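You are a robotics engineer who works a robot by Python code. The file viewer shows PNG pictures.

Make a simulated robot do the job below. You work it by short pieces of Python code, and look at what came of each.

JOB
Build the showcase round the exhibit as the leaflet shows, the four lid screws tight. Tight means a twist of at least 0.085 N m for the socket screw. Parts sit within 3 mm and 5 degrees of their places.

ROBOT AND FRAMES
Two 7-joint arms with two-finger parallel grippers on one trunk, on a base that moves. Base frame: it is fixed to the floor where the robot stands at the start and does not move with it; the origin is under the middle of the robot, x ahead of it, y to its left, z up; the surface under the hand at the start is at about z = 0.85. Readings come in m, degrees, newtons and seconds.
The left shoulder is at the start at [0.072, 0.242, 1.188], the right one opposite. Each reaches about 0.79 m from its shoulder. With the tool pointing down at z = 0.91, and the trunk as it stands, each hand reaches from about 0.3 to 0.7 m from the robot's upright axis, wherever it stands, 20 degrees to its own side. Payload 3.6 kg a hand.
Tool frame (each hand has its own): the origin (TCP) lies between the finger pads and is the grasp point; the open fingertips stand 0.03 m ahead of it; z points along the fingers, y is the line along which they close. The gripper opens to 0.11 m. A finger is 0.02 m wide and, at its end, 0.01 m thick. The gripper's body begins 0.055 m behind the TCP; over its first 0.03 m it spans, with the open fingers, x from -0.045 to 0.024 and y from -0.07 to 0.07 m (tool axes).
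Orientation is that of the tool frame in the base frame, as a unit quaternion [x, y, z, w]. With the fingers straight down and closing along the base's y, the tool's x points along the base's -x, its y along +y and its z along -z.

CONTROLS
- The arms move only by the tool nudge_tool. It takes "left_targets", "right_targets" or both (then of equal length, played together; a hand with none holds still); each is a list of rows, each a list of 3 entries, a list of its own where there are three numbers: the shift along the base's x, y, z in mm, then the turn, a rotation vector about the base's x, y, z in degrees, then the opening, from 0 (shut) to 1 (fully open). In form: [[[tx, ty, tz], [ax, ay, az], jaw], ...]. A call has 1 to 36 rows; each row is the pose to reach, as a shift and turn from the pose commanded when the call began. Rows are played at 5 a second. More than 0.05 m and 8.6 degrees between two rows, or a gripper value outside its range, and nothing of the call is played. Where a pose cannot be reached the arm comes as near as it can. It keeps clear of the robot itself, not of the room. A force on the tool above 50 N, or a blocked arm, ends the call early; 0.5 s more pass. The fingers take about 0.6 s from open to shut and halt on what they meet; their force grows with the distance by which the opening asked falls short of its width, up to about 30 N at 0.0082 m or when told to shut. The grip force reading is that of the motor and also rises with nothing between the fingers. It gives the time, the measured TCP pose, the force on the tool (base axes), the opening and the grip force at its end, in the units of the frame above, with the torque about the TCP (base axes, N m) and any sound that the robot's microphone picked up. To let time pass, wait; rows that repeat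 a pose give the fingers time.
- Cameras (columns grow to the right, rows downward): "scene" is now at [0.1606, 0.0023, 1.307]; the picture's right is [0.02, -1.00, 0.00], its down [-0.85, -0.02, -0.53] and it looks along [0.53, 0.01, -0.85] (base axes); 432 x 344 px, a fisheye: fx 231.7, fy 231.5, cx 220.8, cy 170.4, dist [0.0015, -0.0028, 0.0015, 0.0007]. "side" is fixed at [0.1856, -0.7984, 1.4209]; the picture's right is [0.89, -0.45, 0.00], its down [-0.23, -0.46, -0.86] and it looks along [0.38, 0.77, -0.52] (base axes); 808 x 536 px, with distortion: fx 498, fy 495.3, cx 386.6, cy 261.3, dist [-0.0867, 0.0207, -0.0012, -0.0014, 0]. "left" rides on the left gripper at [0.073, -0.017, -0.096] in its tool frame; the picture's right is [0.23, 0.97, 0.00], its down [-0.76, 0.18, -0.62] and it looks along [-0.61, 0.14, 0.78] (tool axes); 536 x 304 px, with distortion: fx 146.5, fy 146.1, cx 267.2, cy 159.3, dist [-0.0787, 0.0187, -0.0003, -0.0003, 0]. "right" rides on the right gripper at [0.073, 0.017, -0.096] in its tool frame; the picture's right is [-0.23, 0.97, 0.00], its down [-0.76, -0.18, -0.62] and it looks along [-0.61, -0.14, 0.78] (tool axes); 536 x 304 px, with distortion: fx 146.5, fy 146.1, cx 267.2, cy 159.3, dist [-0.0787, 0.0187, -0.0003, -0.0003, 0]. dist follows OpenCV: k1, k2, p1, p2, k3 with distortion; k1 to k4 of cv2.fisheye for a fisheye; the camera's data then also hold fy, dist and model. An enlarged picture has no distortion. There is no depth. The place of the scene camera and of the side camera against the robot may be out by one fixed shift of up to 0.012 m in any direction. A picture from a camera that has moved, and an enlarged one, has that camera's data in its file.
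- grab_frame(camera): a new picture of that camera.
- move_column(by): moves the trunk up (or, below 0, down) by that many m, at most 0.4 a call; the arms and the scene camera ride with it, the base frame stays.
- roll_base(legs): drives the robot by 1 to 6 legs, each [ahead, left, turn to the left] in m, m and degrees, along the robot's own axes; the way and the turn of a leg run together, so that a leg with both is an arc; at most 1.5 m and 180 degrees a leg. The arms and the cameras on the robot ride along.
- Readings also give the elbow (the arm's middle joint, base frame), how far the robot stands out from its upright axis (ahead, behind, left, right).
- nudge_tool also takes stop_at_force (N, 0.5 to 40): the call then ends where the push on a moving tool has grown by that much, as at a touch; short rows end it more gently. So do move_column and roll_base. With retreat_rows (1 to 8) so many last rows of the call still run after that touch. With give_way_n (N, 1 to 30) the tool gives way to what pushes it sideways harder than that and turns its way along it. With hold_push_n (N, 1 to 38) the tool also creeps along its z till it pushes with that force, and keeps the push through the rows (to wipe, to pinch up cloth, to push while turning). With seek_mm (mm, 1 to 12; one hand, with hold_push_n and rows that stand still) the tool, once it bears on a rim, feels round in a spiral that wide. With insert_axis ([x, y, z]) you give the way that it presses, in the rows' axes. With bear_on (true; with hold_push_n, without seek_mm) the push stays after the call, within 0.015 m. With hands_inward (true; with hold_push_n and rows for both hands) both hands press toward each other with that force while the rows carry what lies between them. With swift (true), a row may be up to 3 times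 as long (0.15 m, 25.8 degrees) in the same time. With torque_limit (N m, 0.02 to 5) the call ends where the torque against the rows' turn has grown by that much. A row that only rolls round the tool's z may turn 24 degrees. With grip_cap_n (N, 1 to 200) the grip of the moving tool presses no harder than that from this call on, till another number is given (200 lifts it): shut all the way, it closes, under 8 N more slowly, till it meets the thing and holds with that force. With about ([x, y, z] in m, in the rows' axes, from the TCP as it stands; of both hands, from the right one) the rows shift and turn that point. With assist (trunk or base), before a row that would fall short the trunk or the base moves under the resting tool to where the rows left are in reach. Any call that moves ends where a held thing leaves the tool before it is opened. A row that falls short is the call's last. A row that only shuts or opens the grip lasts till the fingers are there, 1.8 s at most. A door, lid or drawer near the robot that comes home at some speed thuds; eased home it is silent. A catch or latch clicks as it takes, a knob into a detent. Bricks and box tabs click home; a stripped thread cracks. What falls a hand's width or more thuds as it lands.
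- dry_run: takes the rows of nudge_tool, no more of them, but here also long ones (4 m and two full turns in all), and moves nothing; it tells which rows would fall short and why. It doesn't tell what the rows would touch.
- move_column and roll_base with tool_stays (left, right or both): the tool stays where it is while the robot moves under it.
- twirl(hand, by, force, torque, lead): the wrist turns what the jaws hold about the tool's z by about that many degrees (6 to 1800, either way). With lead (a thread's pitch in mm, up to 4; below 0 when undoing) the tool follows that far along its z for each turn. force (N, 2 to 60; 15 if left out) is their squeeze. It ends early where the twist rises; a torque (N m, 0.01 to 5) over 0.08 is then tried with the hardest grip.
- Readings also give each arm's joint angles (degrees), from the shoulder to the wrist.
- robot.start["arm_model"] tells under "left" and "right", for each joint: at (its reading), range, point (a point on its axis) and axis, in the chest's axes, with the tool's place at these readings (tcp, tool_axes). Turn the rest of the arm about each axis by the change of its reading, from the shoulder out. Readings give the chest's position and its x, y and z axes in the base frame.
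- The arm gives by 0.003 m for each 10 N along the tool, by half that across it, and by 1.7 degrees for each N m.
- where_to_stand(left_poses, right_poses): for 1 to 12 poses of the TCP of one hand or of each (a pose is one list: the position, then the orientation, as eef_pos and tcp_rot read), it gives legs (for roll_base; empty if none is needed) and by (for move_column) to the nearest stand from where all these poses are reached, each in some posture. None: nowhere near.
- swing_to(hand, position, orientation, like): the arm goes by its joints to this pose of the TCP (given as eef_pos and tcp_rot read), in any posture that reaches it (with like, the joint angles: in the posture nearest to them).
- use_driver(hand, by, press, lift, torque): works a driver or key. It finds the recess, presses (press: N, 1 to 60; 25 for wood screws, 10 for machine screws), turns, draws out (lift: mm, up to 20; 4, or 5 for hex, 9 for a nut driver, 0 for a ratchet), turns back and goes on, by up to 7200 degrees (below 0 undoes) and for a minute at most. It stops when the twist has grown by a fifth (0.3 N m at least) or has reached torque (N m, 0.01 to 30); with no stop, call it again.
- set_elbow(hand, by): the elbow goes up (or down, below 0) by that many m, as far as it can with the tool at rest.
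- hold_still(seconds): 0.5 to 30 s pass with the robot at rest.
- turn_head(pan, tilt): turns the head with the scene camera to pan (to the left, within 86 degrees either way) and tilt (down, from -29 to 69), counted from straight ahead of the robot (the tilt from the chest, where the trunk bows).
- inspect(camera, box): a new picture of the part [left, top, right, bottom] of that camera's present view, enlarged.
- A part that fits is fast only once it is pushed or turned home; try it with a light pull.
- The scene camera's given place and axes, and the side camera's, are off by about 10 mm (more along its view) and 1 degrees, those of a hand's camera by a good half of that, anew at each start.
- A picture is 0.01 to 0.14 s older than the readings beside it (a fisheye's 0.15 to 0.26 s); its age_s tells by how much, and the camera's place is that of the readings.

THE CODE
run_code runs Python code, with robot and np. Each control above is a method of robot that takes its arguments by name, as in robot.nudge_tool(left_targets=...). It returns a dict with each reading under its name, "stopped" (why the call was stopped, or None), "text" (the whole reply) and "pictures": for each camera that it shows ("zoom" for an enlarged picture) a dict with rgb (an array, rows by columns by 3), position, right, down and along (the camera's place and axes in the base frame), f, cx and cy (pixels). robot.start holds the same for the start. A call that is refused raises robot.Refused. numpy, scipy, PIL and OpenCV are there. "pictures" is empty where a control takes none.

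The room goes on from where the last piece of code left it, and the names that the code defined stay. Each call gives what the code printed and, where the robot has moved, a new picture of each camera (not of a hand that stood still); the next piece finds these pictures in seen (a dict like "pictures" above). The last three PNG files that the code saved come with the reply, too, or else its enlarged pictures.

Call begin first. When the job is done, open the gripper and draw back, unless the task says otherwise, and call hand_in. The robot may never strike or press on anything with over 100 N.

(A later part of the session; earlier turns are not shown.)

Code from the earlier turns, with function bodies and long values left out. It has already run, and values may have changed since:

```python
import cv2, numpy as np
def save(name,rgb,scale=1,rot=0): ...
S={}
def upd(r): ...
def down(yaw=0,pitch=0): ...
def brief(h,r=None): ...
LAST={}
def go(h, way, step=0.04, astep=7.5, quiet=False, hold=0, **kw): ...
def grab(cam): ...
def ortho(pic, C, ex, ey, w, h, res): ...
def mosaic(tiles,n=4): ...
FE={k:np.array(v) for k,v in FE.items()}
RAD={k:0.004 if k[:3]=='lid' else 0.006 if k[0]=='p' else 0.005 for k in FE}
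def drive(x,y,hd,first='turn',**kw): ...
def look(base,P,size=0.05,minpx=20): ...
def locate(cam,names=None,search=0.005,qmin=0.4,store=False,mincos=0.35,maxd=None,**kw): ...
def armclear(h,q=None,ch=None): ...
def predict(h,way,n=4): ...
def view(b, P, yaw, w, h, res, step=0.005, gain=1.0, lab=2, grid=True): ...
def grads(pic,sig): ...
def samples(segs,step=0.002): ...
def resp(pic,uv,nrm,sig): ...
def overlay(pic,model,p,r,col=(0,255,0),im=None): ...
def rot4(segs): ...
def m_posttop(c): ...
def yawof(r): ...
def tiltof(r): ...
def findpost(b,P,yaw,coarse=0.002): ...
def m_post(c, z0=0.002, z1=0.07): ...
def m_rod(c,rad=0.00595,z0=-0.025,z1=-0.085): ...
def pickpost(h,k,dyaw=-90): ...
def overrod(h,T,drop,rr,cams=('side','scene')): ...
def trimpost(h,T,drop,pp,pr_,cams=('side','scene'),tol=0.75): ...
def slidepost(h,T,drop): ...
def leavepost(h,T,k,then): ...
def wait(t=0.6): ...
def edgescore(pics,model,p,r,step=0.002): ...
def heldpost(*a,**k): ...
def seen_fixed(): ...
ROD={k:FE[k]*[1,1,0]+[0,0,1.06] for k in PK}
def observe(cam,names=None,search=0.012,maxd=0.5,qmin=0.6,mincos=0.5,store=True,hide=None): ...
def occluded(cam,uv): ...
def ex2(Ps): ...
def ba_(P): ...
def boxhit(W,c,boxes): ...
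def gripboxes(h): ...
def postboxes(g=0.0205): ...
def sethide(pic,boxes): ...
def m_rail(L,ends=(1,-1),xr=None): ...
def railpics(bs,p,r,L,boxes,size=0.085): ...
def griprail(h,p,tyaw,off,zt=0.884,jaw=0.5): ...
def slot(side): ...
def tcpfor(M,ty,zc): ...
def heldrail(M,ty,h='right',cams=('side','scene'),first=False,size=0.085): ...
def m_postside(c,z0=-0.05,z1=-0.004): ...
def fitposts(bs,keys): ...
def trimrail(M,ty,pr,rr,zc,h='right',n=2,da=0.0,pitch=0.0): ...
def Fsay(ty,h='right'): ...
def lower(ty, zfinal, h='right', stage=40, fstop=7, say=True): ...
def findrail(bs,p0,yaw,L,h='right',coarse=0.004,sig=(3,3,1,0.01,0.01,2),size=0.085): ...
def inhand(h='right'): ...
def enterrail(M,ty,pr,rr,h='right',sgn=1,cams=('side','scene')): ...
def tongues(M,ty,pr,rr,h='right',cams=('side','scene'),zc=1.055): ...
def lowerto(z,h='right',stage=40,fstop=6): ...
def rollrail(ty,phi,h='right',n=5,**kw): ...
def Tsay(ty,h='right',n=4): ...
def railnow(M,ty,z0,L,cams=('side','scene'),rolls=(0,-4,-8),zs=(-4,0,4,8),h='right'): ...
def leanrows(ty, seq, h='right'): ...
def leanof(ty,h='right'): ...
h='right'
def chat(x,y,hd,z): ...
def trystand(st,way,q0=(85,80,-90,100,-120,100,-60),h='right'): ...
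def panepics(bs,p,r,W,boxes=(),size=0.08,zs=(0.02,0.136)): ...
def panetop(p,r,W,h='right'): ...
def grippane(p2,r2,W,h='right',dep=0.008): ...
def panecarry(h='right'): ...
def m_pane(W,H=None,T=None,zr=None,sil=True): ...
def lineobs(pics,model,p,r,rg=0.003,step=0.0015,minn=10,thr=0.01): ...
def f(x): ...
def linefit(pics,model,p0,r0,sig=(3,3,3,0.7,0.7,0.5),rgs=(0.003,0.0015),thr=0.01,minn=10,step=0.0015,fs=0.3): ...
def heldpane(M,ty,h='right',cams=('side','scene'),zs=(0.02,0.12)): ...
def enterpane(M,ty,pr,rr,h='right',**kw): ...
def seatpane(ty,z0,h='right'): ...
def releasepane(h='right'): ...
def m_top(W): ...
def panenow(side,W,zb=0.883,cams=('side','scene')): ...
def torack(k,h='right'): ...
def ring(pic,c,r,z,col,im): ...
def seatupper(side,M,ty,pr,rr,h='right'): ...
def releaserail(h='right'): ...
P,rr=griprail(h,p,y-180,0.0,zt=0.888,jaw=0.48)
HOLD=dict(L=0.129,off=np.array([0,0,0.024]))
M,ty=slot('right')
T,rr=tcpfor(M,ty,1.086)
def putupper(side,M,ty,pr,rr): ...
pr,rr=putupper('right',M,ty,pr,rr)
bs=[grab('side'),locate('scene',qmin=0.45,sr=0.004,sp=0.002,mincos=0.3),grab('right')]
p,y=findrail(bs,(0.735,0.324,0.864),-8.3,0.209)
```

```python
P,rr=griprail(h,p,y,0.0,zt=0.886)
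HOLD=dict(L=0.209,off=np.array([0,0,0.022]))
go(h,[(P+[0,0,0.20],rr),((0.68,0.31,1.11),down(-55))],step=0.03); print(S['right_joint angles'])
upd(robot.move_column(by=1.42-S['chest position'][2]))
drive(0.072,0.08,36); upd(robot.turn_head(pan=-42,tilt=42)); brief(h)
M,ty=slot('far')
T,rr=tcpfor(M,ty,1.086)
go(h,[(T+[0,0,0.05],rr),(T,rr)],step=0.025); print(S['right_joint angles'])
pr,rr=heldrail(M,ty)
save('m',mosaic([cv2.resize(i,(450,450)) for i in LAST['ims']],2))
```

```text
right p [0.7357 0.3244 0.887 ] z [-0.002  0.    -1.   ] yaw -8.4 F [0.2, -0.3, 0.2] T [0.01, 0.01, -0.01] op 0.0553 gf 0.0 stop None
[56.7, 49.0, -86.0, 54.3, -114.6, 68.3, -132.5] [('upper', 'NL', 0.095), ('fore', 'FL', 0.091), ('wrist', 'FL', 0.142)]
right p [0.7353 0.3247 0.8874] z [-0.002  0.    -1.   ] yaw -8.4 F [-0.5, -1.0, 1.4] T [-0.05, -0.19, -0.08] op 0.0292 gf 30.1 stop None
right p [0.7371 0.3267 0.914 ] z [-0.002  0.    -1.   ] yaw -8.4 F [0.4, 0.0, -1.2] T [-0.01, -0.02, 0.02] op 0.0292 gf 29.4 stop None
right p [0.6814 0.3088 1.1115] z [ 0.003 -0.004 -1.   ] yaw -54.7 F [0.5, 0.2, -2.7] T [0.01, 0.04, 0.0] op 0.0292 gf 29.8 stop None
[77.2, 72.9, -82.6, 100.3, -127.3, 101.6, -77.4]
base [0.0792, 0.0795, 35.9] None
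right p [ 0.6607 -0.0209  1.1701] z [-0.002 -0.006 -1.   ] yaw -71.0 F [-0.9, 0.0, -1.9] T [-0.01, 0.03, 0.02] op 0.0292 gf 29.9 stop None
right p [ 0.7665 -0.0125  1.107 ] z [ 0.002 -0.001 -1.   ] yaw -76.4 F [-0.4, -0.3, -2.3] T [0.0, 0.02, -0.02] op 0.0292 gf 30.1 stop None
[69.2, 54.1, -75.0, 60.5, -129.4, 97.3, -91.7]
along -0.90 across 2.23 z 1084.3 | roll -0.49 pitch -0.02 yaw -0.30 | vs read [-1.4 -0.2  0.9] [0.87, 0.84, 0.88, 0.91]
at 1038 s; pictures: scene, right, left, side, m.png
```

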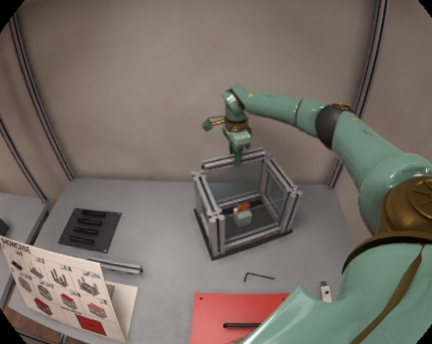

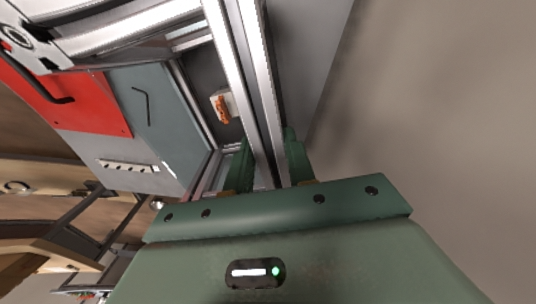

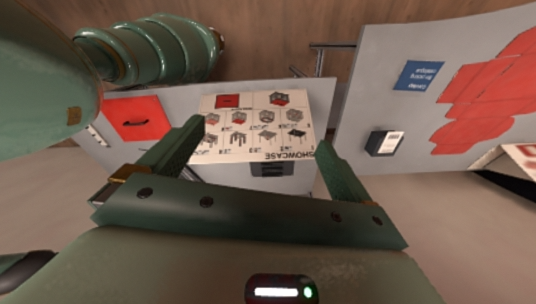

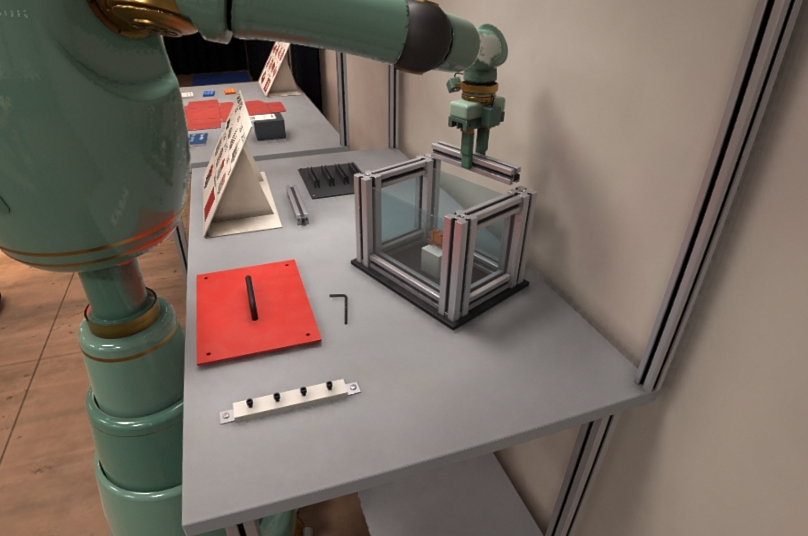

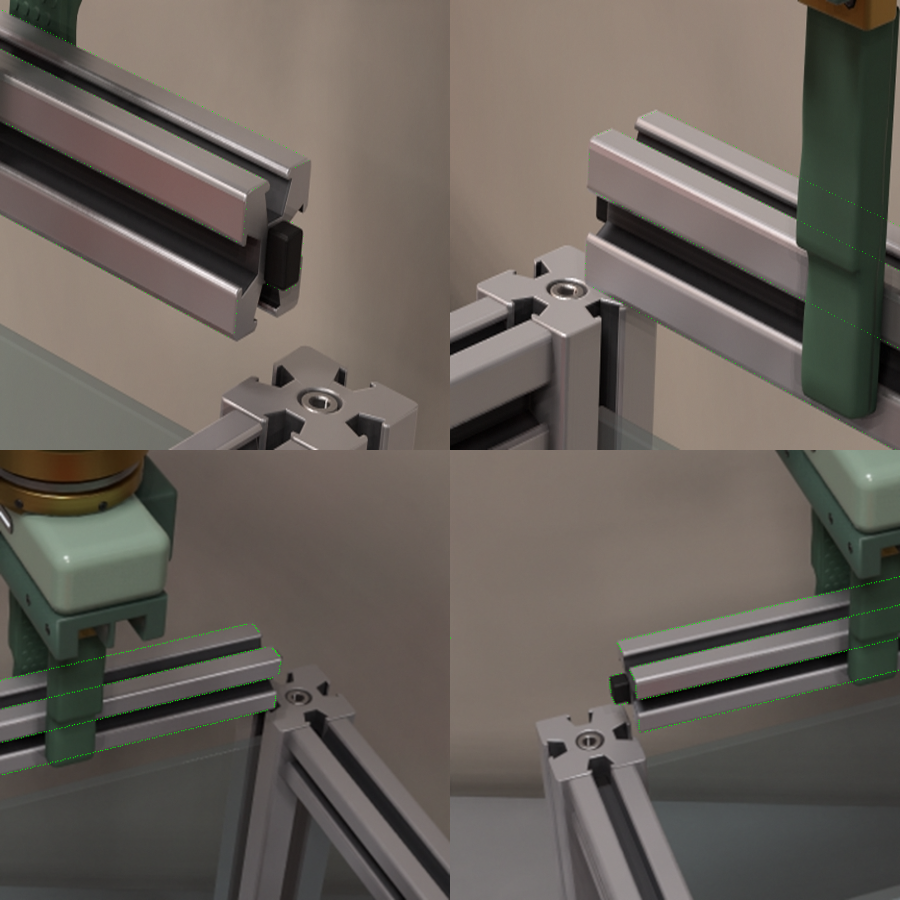

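```python
pr,rr=putupper('far',M,ty,pr,rr)
```

```text
along -1.87 across -0.77 z 1083.5 | roll 0.29 pitch 1.67 yaw 0.08 | vs read [-0.8  0.9 -0.6] [0.92, 0.88, 0.87, 0.91]
along -1.55 across 0.72 z 1074.3 | roll 0.33 pitch 1.69 yaw 0.04 | vs read [-0.9  1.2 -1.3] [0.93, 0.81, 0.87, 0.93]
F along/across/up [-2.2   0.3  -1.84] T [0.03 0.11 0.04]
F along/across/up [-2.45 -0.58 -1.16] T [ 0.02 -0.   -0.04]
along 0.33 across -0.28 z 1071.9 | roll 0.17 pitch 0.61 yaw 0.13 | vs read [-1.4  1.   0.5] [0.9, 0.86, 0.85, 0.93]
highest lower corner -3.0 None
True [67.3, 54.5, -74.3, 60.5, -128.2, 94.7, -91.4]
along 0.19 across -0.14 z 1069.0 | roll 0.07 pitch -0.23 yaw 0.10 | vs read [-1.2 -0.6  0.7] [0.91, 0.87, 0.86, 0.91]
F along/across/up [-2.06  1.63 -1.67] T [ 0.    0.09 -0.04]
along 0.05 across 0.20 z 1062.1 | roll 0.37 pitch -0.06 yaw 0.15 | vs read [-1.9  1.4 -0.5] [0.89, 0.83, 0.89, 0.99]
stopped in row 10 (right hand): the force on the tool changed by as much as was asked; the commanded pose now lies on the row's line, as far along as the tool got
True
want 0.8 is 0.2
F along/across/up [-2.33 -0.54 -1.47] T [-0.03  0.19 -0.01]
along 0.48 across 0.77 z 1045.2 | roll 0.33 pitch 0.23 yaw 0.25 | vs read [-1.3  1.2 -0.3] [0.85, 0.85, 0.89, 1.0]
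True
at 1057 s; pictures: scene, right, side, m.png
```

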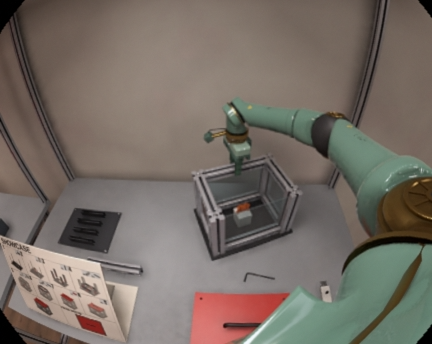

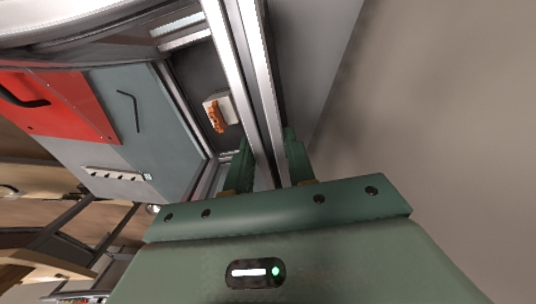

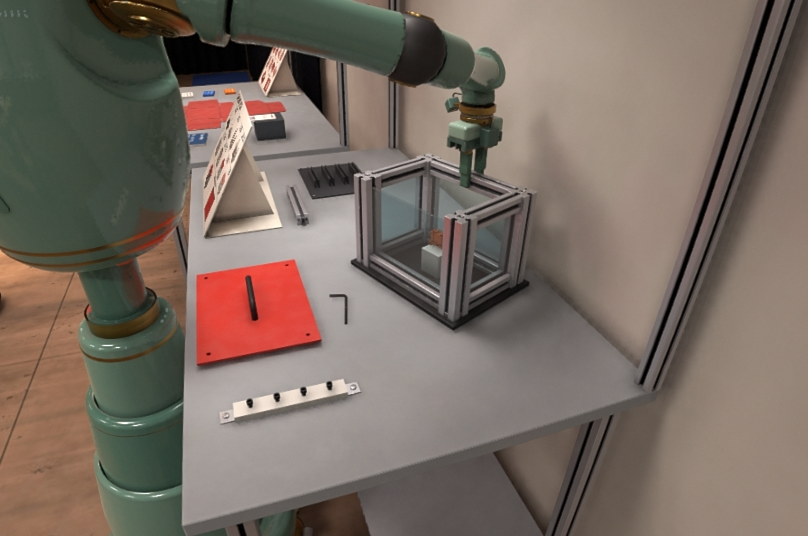

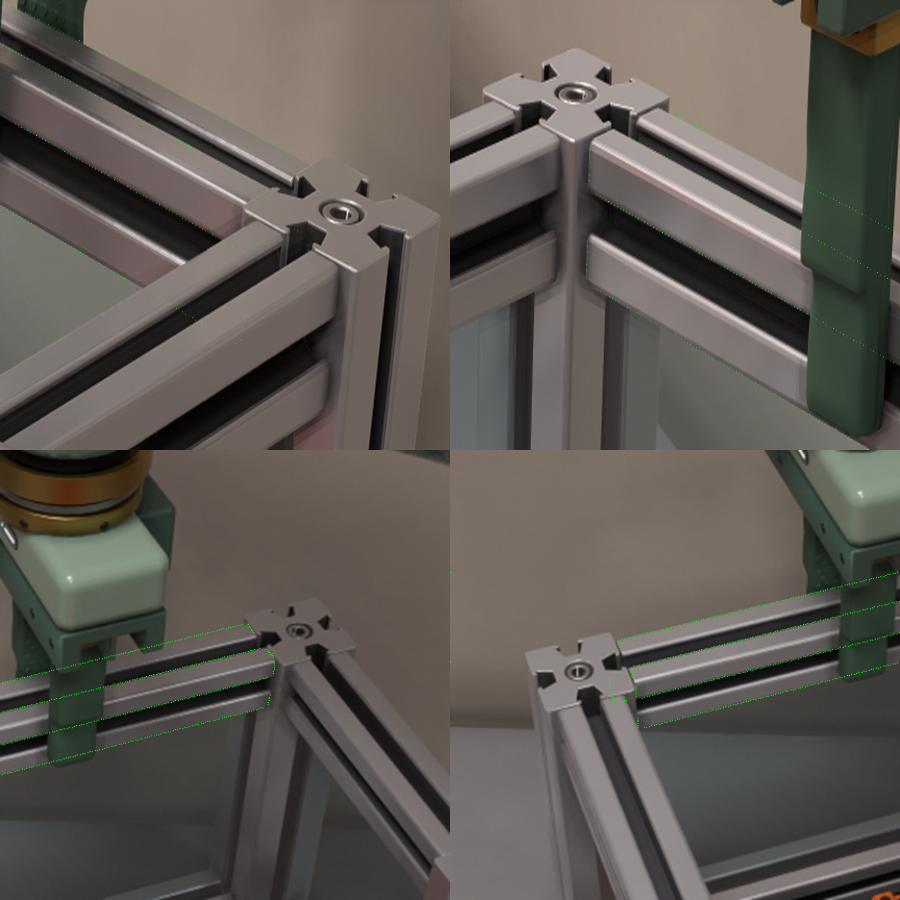

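```python
releaserail(); railnow(M,ty,1.0455,0.209,rolls=(0,),zs=(0,))
go(h,[((0.66,-0.03,1.22),down(-110),0.5)],step=0.035,quiet=True)
drive(0.086,0.22,52)
upd(robot.move_column(by=1.38-S['chest position'][2])); upd(robot.turn_head(pan=-35,tilt=45)); brief(h); print(S['right_joint angles'])
predict(h,[((0.56,0.42,1.16),down(-98)),((0.52,0.43,1.02),down(-98)),((0.52,0.43,0.886),down(-98))])
go(h,[((0.57,0.40,1.16),down(-98)),((0.56,0.40,1.06),down(-98))],step=0.03); print(S['right_joint angles'],armclear(h)); wait(0.5)
bs=[grab('side'),locate('scene',qmin=0.45,sr=0.004,sp=0.002,mincos=0.3),grab('right')]
p,y=findrail(bs,(0.52,0.43,0.864),82,0.209)
save('m',mosaic([cv2.resize(i,(400,400)) for i in LAST['ims']],3))
save('v',view(bs[2],(0.50,0.43,0.852),-8.3,0.3,0.2,0.0003,step=0.01))
```

```text
right p [ 0.7655 -0.0158  1.0672] z [ 0.007 -0.008 -1.   ] yaw -76.2 F [0.3, 0.4, -0.1] T [0.04, -0.02, 0.0] op 0.0444 gf 0.0 stop None
None
rail along/across [0.   0.37] z 1045.0 roll/pitch/yaw [ 0.06  0.05 -0.03] [0.77, 0.92, 0.97, 1.0]
base [0.0833, 0.2198, 52.1] None
right p [0.6752 0.2751 1.1848] z [ 0.007  0.001 -1.   ] yaw -93.8 F [1.1, 0.6, -0.4] T [0.0, -0.03, 0.01] op 0.0556 gf 0.2 stop None
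[71.2, 74.2, -66.6, 102.1, -133.6, 116.1, -46.3]
[0.56 0.42 1.16] [  76.   49.  -74.  102. -139.  118.  -19.] err 0.0000 ('wrist', 'leaf3', 0.154)
[0.52 0.43 1.02] [  58.   42.  -76.   97. -147.  102.   -8.] err 0.0000 ('wrist', 'leaf3', 0.045)
[0.52  0.43  0.886] [  47.   33.  -78.   76. -147.   82.   -8.] err 0.0000 ('fore', 'leaf3', 0.039)
right p [0.5581 0.4007 1.061 ] z [-0.006 -0.002 -1.   ] yaw -97.9 F [-0.1, 0.3, -0.1] T [0.0, 0.02, 0.01] op 0.0556 gf 0.1 stop None
[58.5, 49.2, -68.9, 100.8, -145.9, 108.2, -17.0] [('upper', 'NL', 0.123), ('fore', 'NL', 0.133), ('wrist', 'leaf2', 0.099)]
scene view shift [1.8  0.72 0.68] turn [ 0.03  0.02 -0.01] ['lid1 0.09', 'tNL 0.34', 'tFL 0.25']
rail [521.9 430.4 861.5] 80.87 [0.87, 0.88, 0.09, 0.52, 0.93, 0.5]
at 1071 s; pictures: scene, right, left, side, m.png, v.png
```

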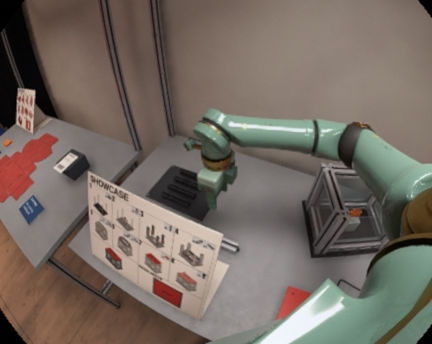

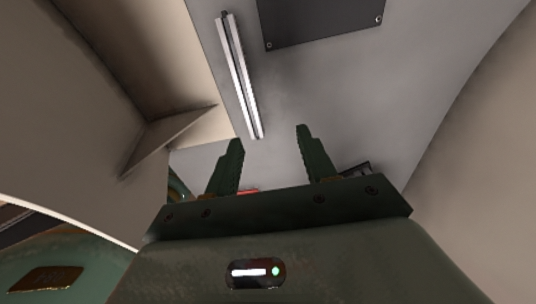

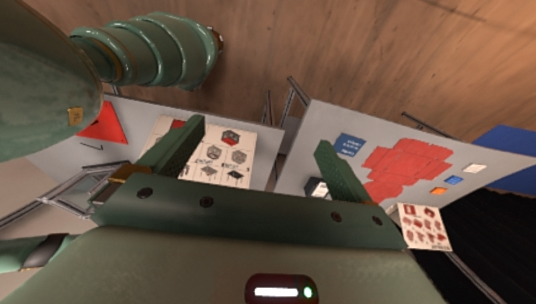

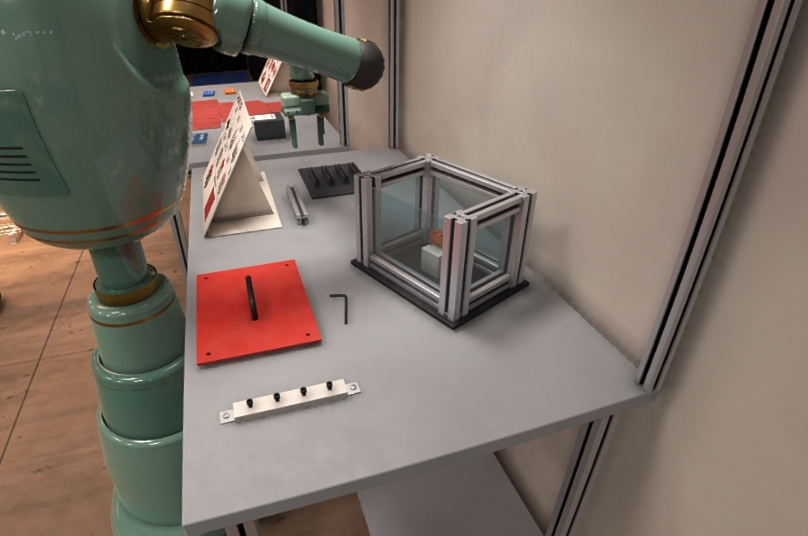

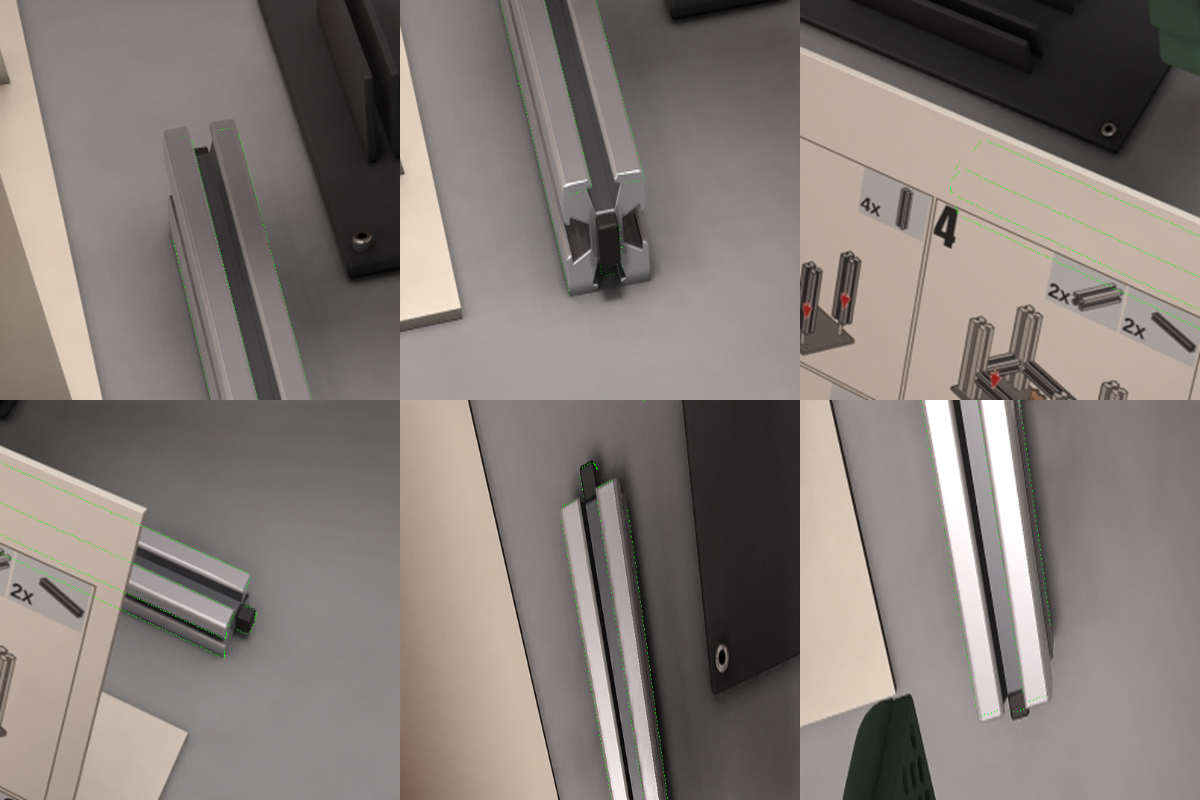

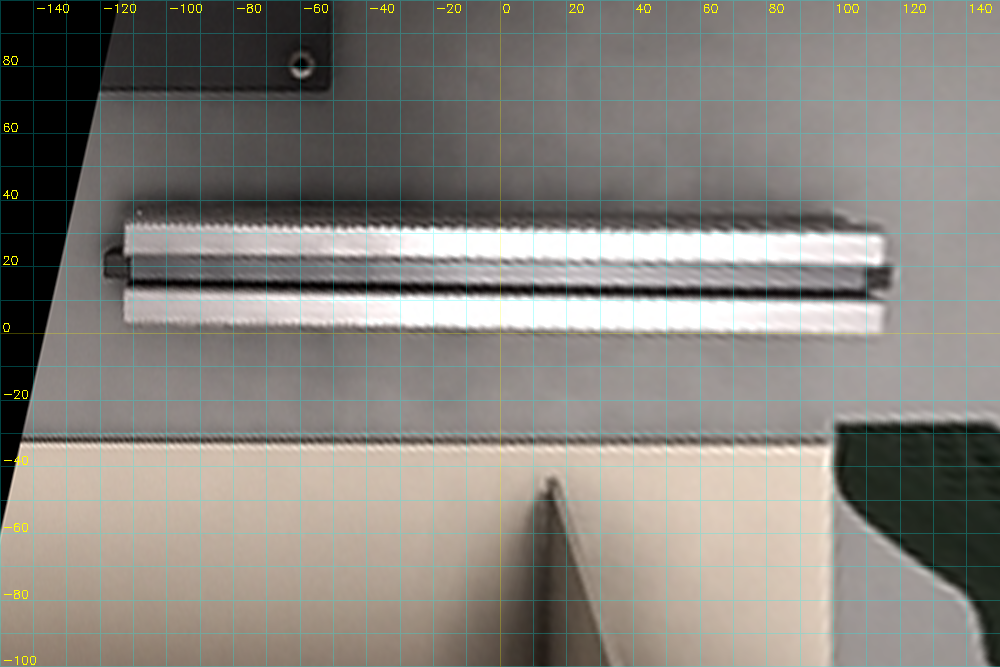

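```python
p,y=findrail([bs[0],bs[2]],(0.5219,0.429,0.864),80.9,0.209,sig=(3,3,0.3,0.01,0.01,2))
go(h,[((p[0],p[1],1.0),down(y-180),0.46)],step=0.02); print(armclear(h))
P,rr=griprail(h,p,y-180,0.0,zt=0.886,jaw=0.46)
HOLD=dict(L=0.209,off=np.array([0,0,0.022]))
go(h,[(P+[0.02,-0.003,0.08],rr),((0.61,0.40,1.05),rr),((0.65,0.31,1.12),down(-75))],step=0.025); print(S['right_joint angles'])
```

```text
rail [521.3 430.3 863.9] 80.87 [0.89, 0.95, 0.55, 0.36]
right p [0.521  0.4316 0.9985] z [ 0.     0.003 -1.   ] yaw -99.3 F [0.2, 0.9, 0.2] T [0.0, 0.0, -0.02] op 0.0507 gf 0.0 stop None
[('upper', 'NL', 0.102), ('fore', 'leaf3', 0.068), ('wrist', 'leaf3', 0.047)]
right p [0.521  0.4293 0.8858] z [ 0.003  0.003 -1.   ] yaw -99.3 F [-0.3, -0.3, 1.4] T [0.01, 0.0, 0.02] op 0.0507 gf 0.0 stop None
[46.1, 33.2, -75.4, 76.9, -148.9, 83.5, -7.8] [('upper', 'NL', 0.075), ('fore', 'leaf3', 0.042), ('wrist', 'leaf3', 0.047)]
right p [0.5214 0.4296 0.8854] z [ 0.003  0.003 -1.   ] yaw -99.2 F [0.4, 0.2, -1.2] T [0.0, -0.02, 0.0] op 0.0297 gf 30.0 stop None
right p [0.5216 0.4289 0.9162] z [ 0.003  0.003 -1.   ] yaw -99.2 F [-0.5, -0.9, -1.0] T [-0.04, 0.03, 0.02] op 0.0297 gf 30.1 stop None
right p [0.648  0.3118 1.1205] z [ 0.001 -0.006 -1.   ] yaw -74.7 F [0.7, -0.1, -1.7] T [0.0, -0.02, 0.03] op 0.0297 gf 29.4 stop None
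[70.7, 68.3, -76.2, 101.5, -131.4, 104.2, -53.3]
at 1082 s; pictures: scene, right, side, 3086_zoom.png, 3087_zoom.png, 3088_zoom.png
```

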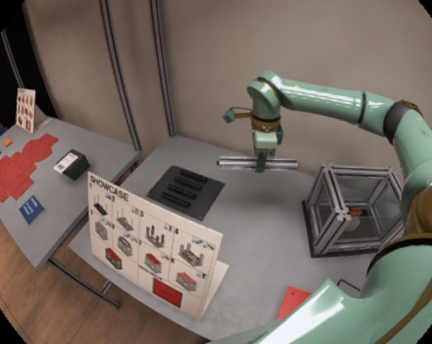

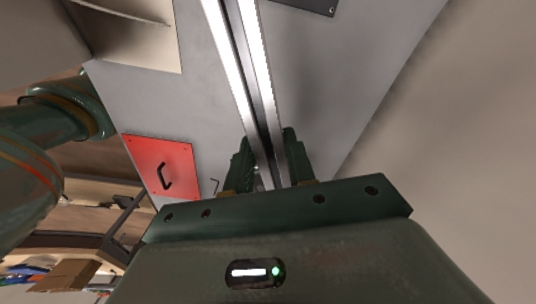

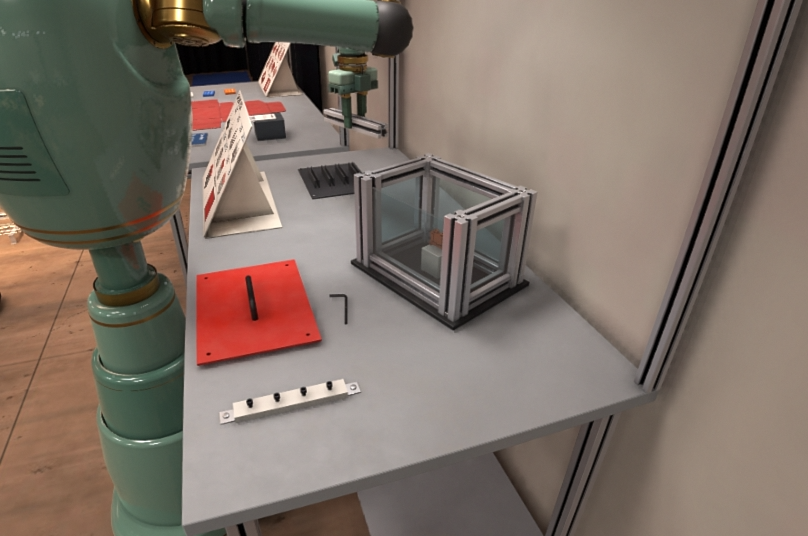

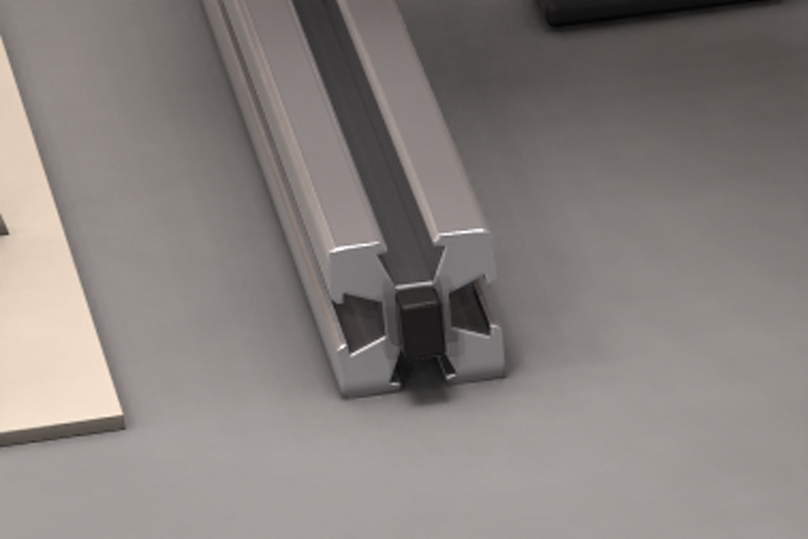

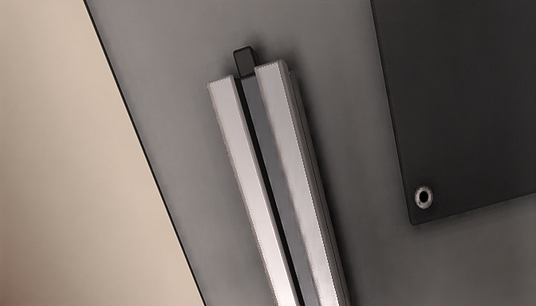

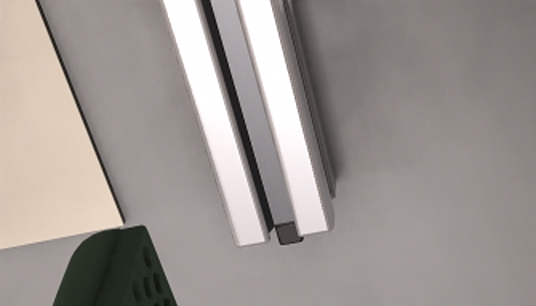

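```python
upd(robot.move_column(by=1.43-S['chest position'][2]))
drive(0.068,0.07,28); upd(robot.turn_head(pan=-38,tilt=44)); brief(h)
M,ty=slot('near')
T,rr=tcpfor(M,ty,1.086)
go(h,[(T+[0,0,0.05],rr),(T,rr)],step=0.025); print(S['right_joint angles'])
pr,rr=heldrail(M,ty)
save('m',mosaic([cv2.resize(i,(450,450)) for i in LAST['ims']],2))
```

```text
base [0.0666, 0.0705, 28.0] None
right p [ 0.6234 -0.0781  1.1684] z [-0.002 -0.007 -1.   ] yaw -98.8 F [0.7, 0.1, -2.1] T [0.0, 0.03, 0.0] op 0.0297 gf 29.9 stop None
right p [ 0.6027 -0.0535  1.1071] z [ 0.  0. -1.] yaw -76.7 F [-0.9, -0.4, -1.6] T [0.03, 0.02, -0.04] op 0.0297 gf 29.8 stop None
[63.2, 63.7, -78.0, 101.2, -133.3, 95.3, -66.5]
along -1.34 across 1.15 z 1084.9 | roll -0.23 pitch -0.31 yaw -0.58 | vs read [-1.8 -0.1  0.6] [0.84, 0.8, 0.91, 0.97]
at 1089 s; pictures: scene, right, left, side, m.png
```

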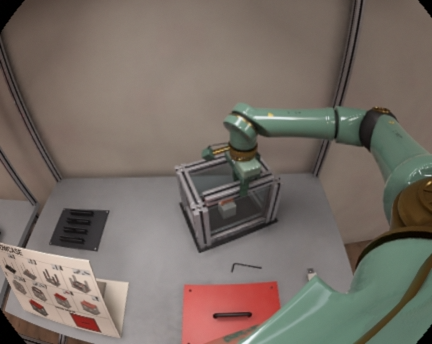

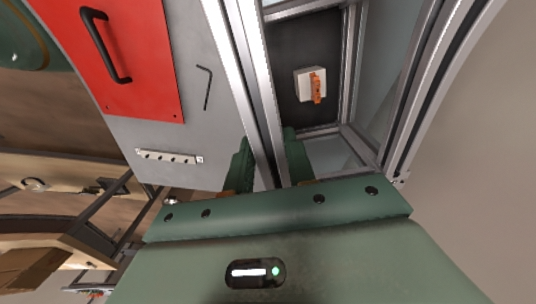

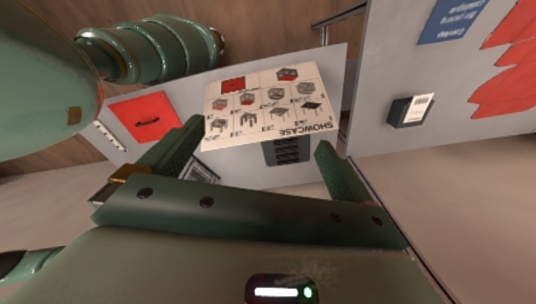

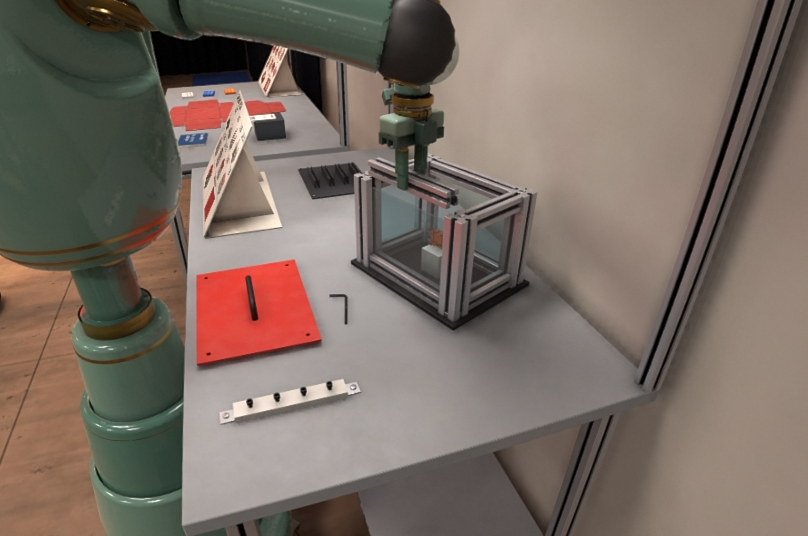

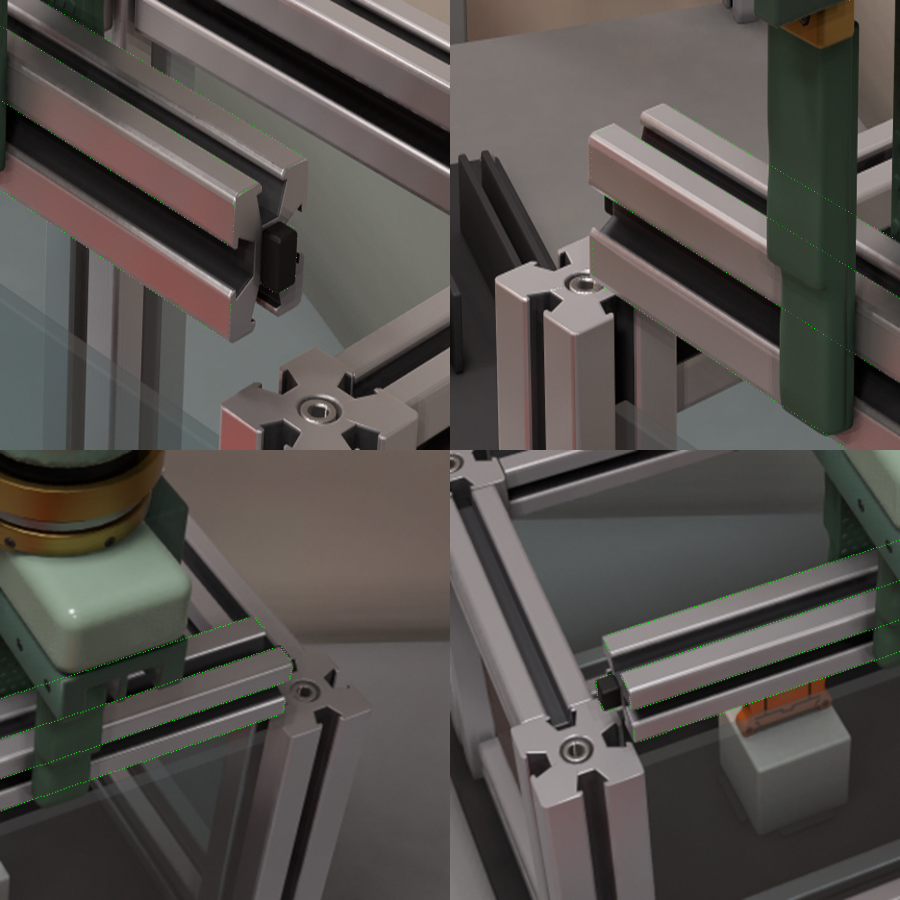

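```python
pr,rr=putupper('near',M,ty,pr,rr)
```

```text
along -1.09 across 0.31 z 1083.6 | roll -0.29 pitch 2.07 yaw 0.25 | vs read [-0.8  0.8  0. ] [0.87, 0.78, 0.94, 0.96]
along -2.30 across -0.27 z 1074.6 | roll -0.26 pitch 2.25 yaw 0.47 | vs read [-1.4  1.8  0.4] [0.89, 0.78, 0.95, 0.95]
F along/across/up [-0.25 -0.18 -1.88] T [ 0.02  0.01 -0.01]
F along/across/up [-1.89  0.2  -1.51] T [0.01 0.04 0.05]
along 0.40 across -0.53 z 1071.0 | roll 0.22 pitch 0.25 yaw 0.71 | vs read [-0.2  0.1 -1. ] [0.84, 0.78, 0.94, 0.94]
highest lower corner -4.5 None
True [61.4, 63.7, -78.1, 100.5, -133.0, 92.7, -67.0]
along 0.15 across 0.14 z 1069.0 | roll -0.19 pitch -0.11 yaw -0.14 | vs read [-2.2  1.  -0.6] [0.86, 0.88, 0.94, 0.94]
F along/across/up [ 0.32 -1.   -1.81] T [-0.04 -0.03  0.05]
along 0.43 across 0.40 z 1057.4 | roll -0.31 pitch -0.15 yaw -0.00 | vs read [-1.8  0.5  0.7] [0.86, 0.91, 0.95, 0.85]
None
True
want 0.8 is 0.4
F along/across/up [-0.04 -0.18 -1.59] T [0.03 0.04 0.03]
along 0.69 across 0.12 z 1045.2 | roll -0.24 pitch -0.12 yaw -0.14 | vs read [-2.  -0.2 -0.7] [0.88, 0.87, 0.99, 0.98]
True
at 1107 s; pictures: scene, right, side, m.png
```

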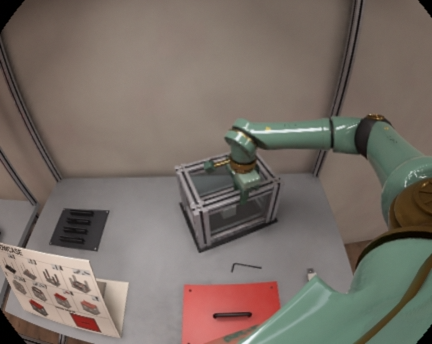

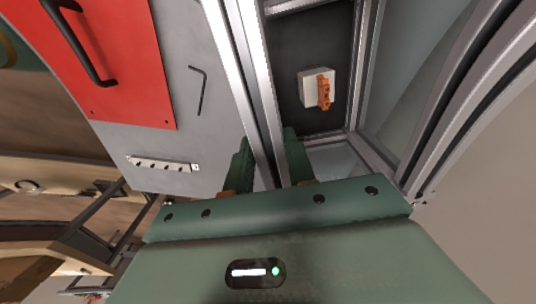

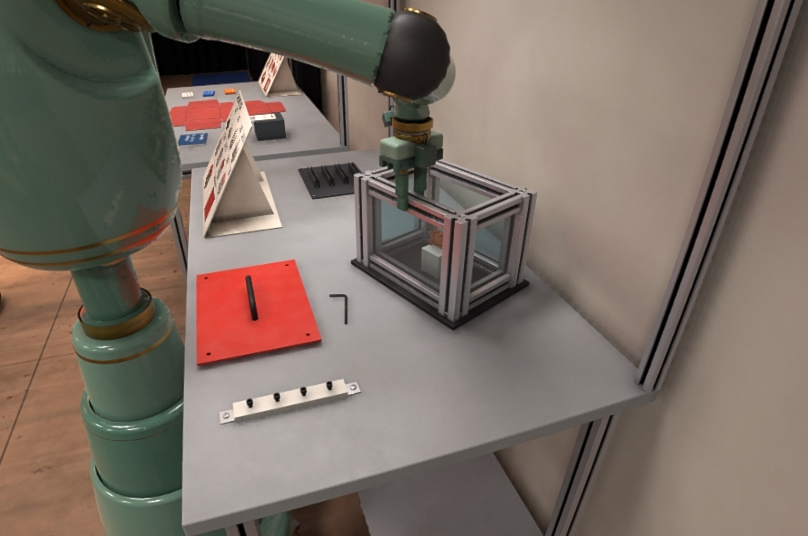

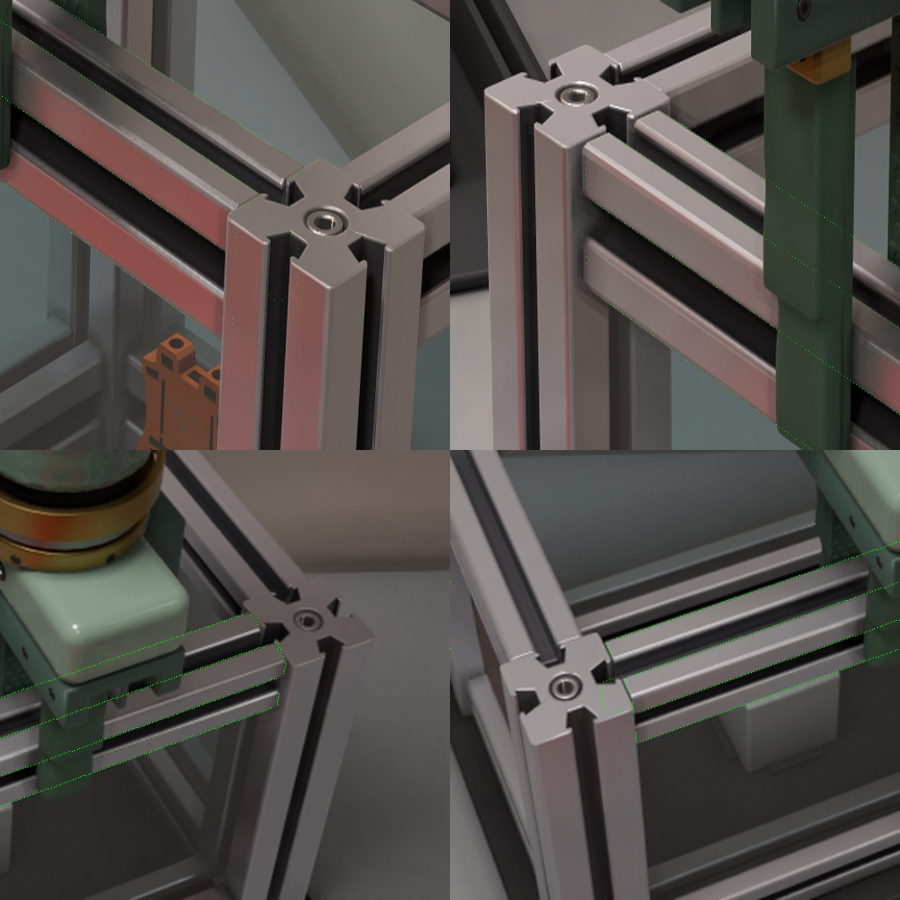

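```python
releaserail()
go(h,[((0.60,-0.25,1.22),down(-90))],step=0.035,quiet=True); wait(0.5)
for sd,L in(('near',0.209),('far',0.209),('left',0.129),('right',0.129)):
    M,ty=slot(sd); print(sd,end=' '); railnow(M,ty,1.0455,L,rolls=(0,),zs=(0,))
b=grab('left')
def onleaf(u,v): # u 0..1 left to right, v 0..1 top to bottom
    TL,TR,BL,BR=np.array([0.47,0.76,1.11]),np.array([0.408,0.343,1.114]),np.array([0.316,0.775,0.855]),np.array([0.258,0.36,0.855])
    return (TL*(1-u)+TR*u)*(1-v)+(BL*(1-u)+BR*u)*v
ex=onleaf(1,0.5)-onleaf(0,0.5); ex/=np.linalg.norm(ex); ey=onleaf(0.5,0)-onleaf(0.5,1); ey/=np.linalg.norm(ey)
upd(robot.turn_head(pan=25,tilt=48)); wait(0.5); b=grab('scene')
t=[]
for u,v in((0.62,0.55),(0.87,0.55),(0.37,0.85),(0.72,0.85)):
    C=onleaf(u,v); t.append(ortho(look(b,C,0.15),C,ex,ey,0.15,0.115,0.0002))
save('leaf',mosaic(t,2))
```

```text
right p [ 0.603  -0.0557  1.0675] z [-0.002 -0.003 -1.   ] yaw -76.4 F [0.7, 0.7, -0.3] T [-0.01, 0.02, 0.01] op 0.0445 gf 0.1 stop None
None
near rail along/across [0.  0.8] z 1044.5 roll/pitch/yaw [ 0.08  0.01 -0.1 ] [0.96, 0.96, 0.99, 1.0]
far rail along/across [0.   0.42] z 1045.0 roll/pitch/yaw [-0.31  0.01 -0.13] [0.83, 0.91, 0.88, 0.96]
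left rail along/across [0.   0.56] z 1045.4 roll/pitch/yaw [-0.19  0.01 -0.06] [0.91, 0.9, 0.99, 0.99]
right rail along/across [ 0.   -0.11] z 1045.3 roll/pitch/yaw [ 0.3  -0.02  0.07] [0.95, 0.96, 0.91, 0.91]
at 1116 s; pictures: scene, right, side, leaf.png
```

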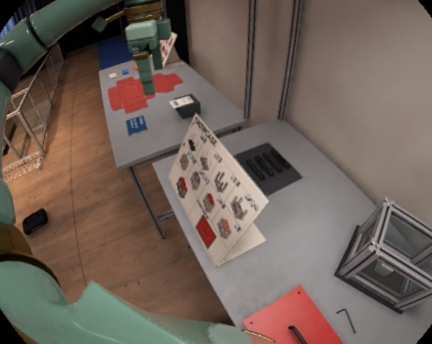

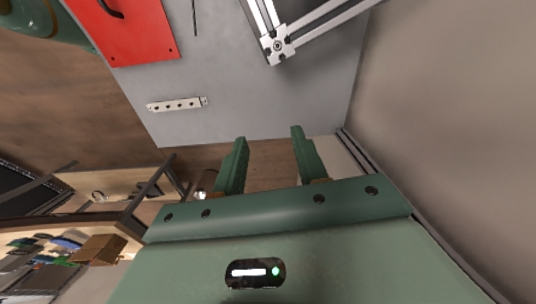

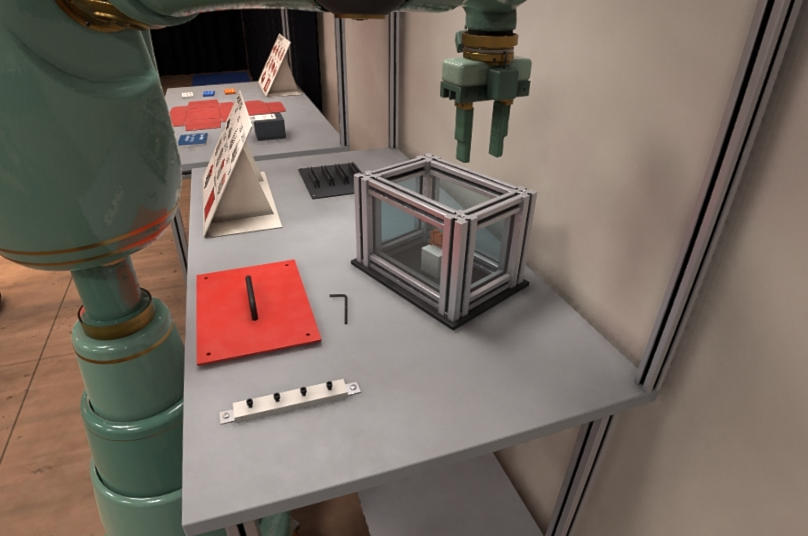

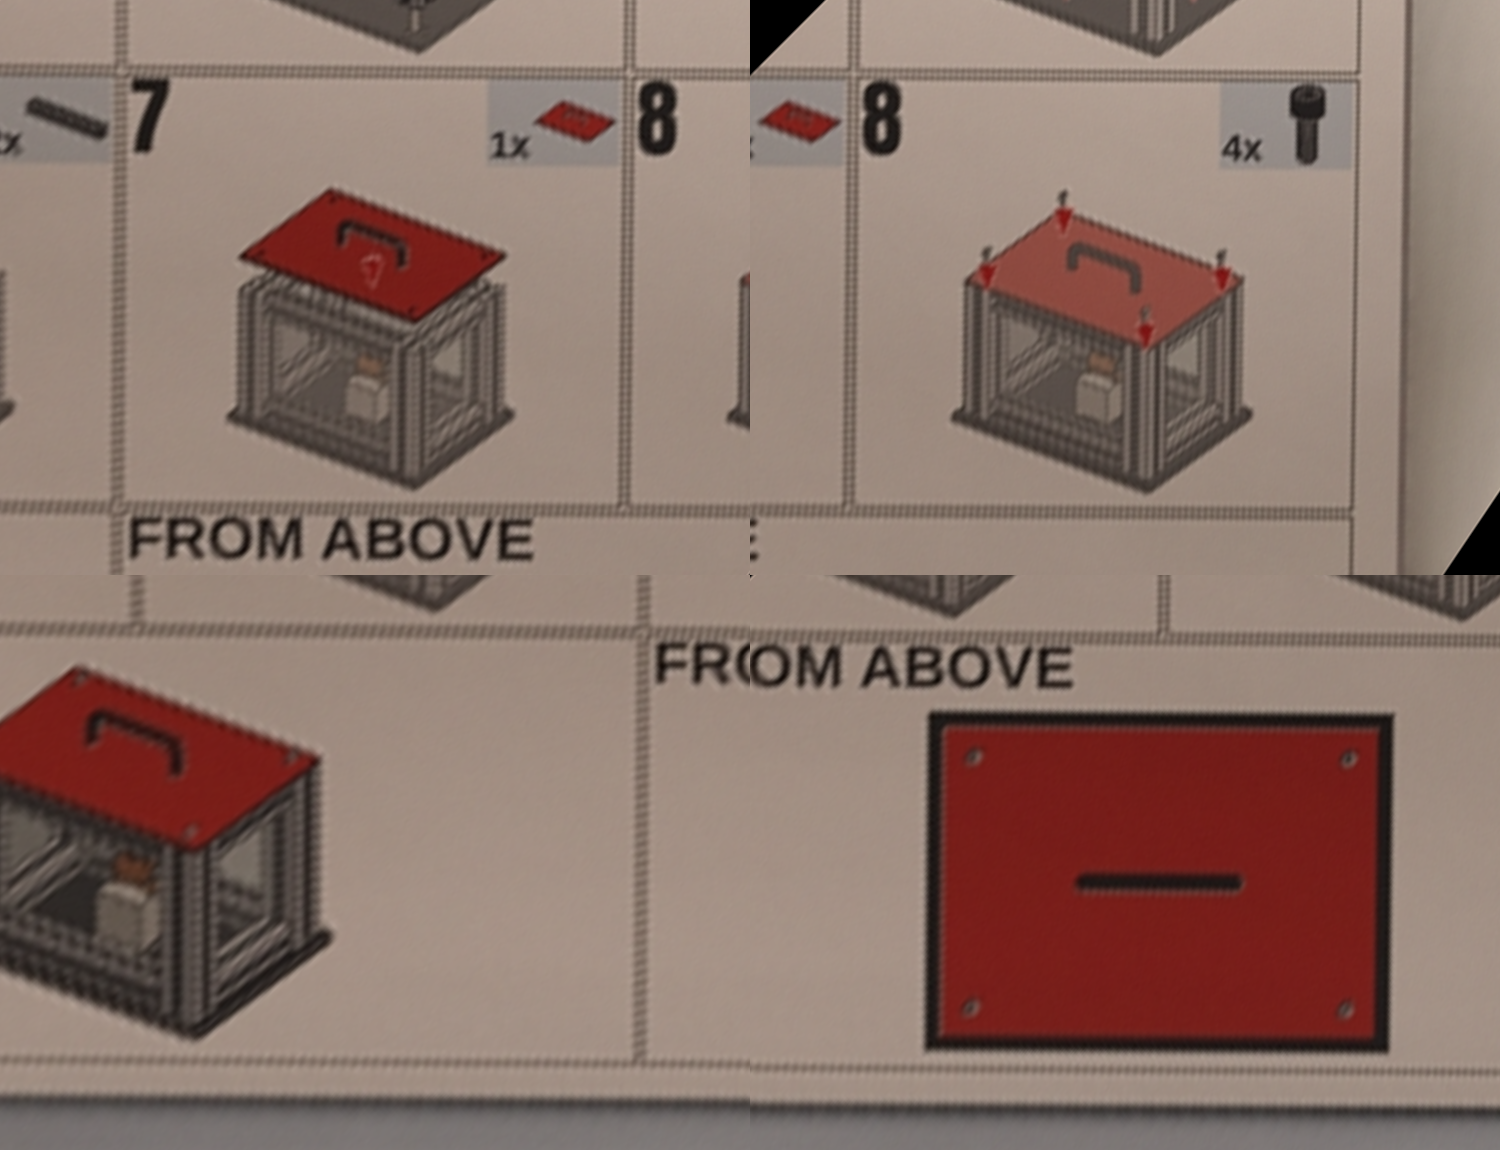

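```python
for k in FE: print(k,np.round(FE[k],4),RAD.get(k))
print({k:np.round(v,4) for k,v in ROD.items()})
upd(robot.turn_head(pan=-38,tilt=46)); wait(0.5)
b=locate('scene',qmin=0.45,sr=0.004,sp=0.002,mincos=0.3); s=grab('side')
save('z',mosaic([cv2.resize(look(c,P,sz)['rgb'],(600,450)) for c,P,sz in[(s,(0.302,0.0215,0.88),0.13),(s,(0.295,-0.246,0.865),0.16),(s,(0.46,-0.05,0.852),0.09),(b,(0.46,-0.05,0.852),0.11)]],2))
```

```text
lid1 [0.4044 0.1329 0.8608] 0.004
lid2 [ 0.3683 -0.1144  0.8607] 0.004
lid3 [ 0.2001 -0.0899  0.8607] 0.004
lid4 [0.2362 0.1575 0.8607] 0.004
tNL [0.572  0.0681 1.061 ] None
tFL [0.7366 0.1082 1.061 ] None
tNR [ 0.6312 -0.1747  1.061 ] None
tFR [ 0.7958 -0.1346  1.061 ] None
{'NL': array([0.5717, 0.0683, 1.06  ]), 'FL': array([0.7369, 0.1086, 1.06  ]), 'NR': array([ 0.631 , -0.1746,  1.06  ]), 'FR': array([ 0.7962, -0.1343,  1.06  ])}
scene view shift [0.47 0.16 1.06] turn [0.05 0.14 0.01] ['lid1 0.14', 'lid2 0.35', 'lid4 0.10', 'tNL 0.22', 'tFL 0.13', 'tNR 0.32', 'tFR 0.06']
at 1119 s; pictures: scene, side, z.png
```

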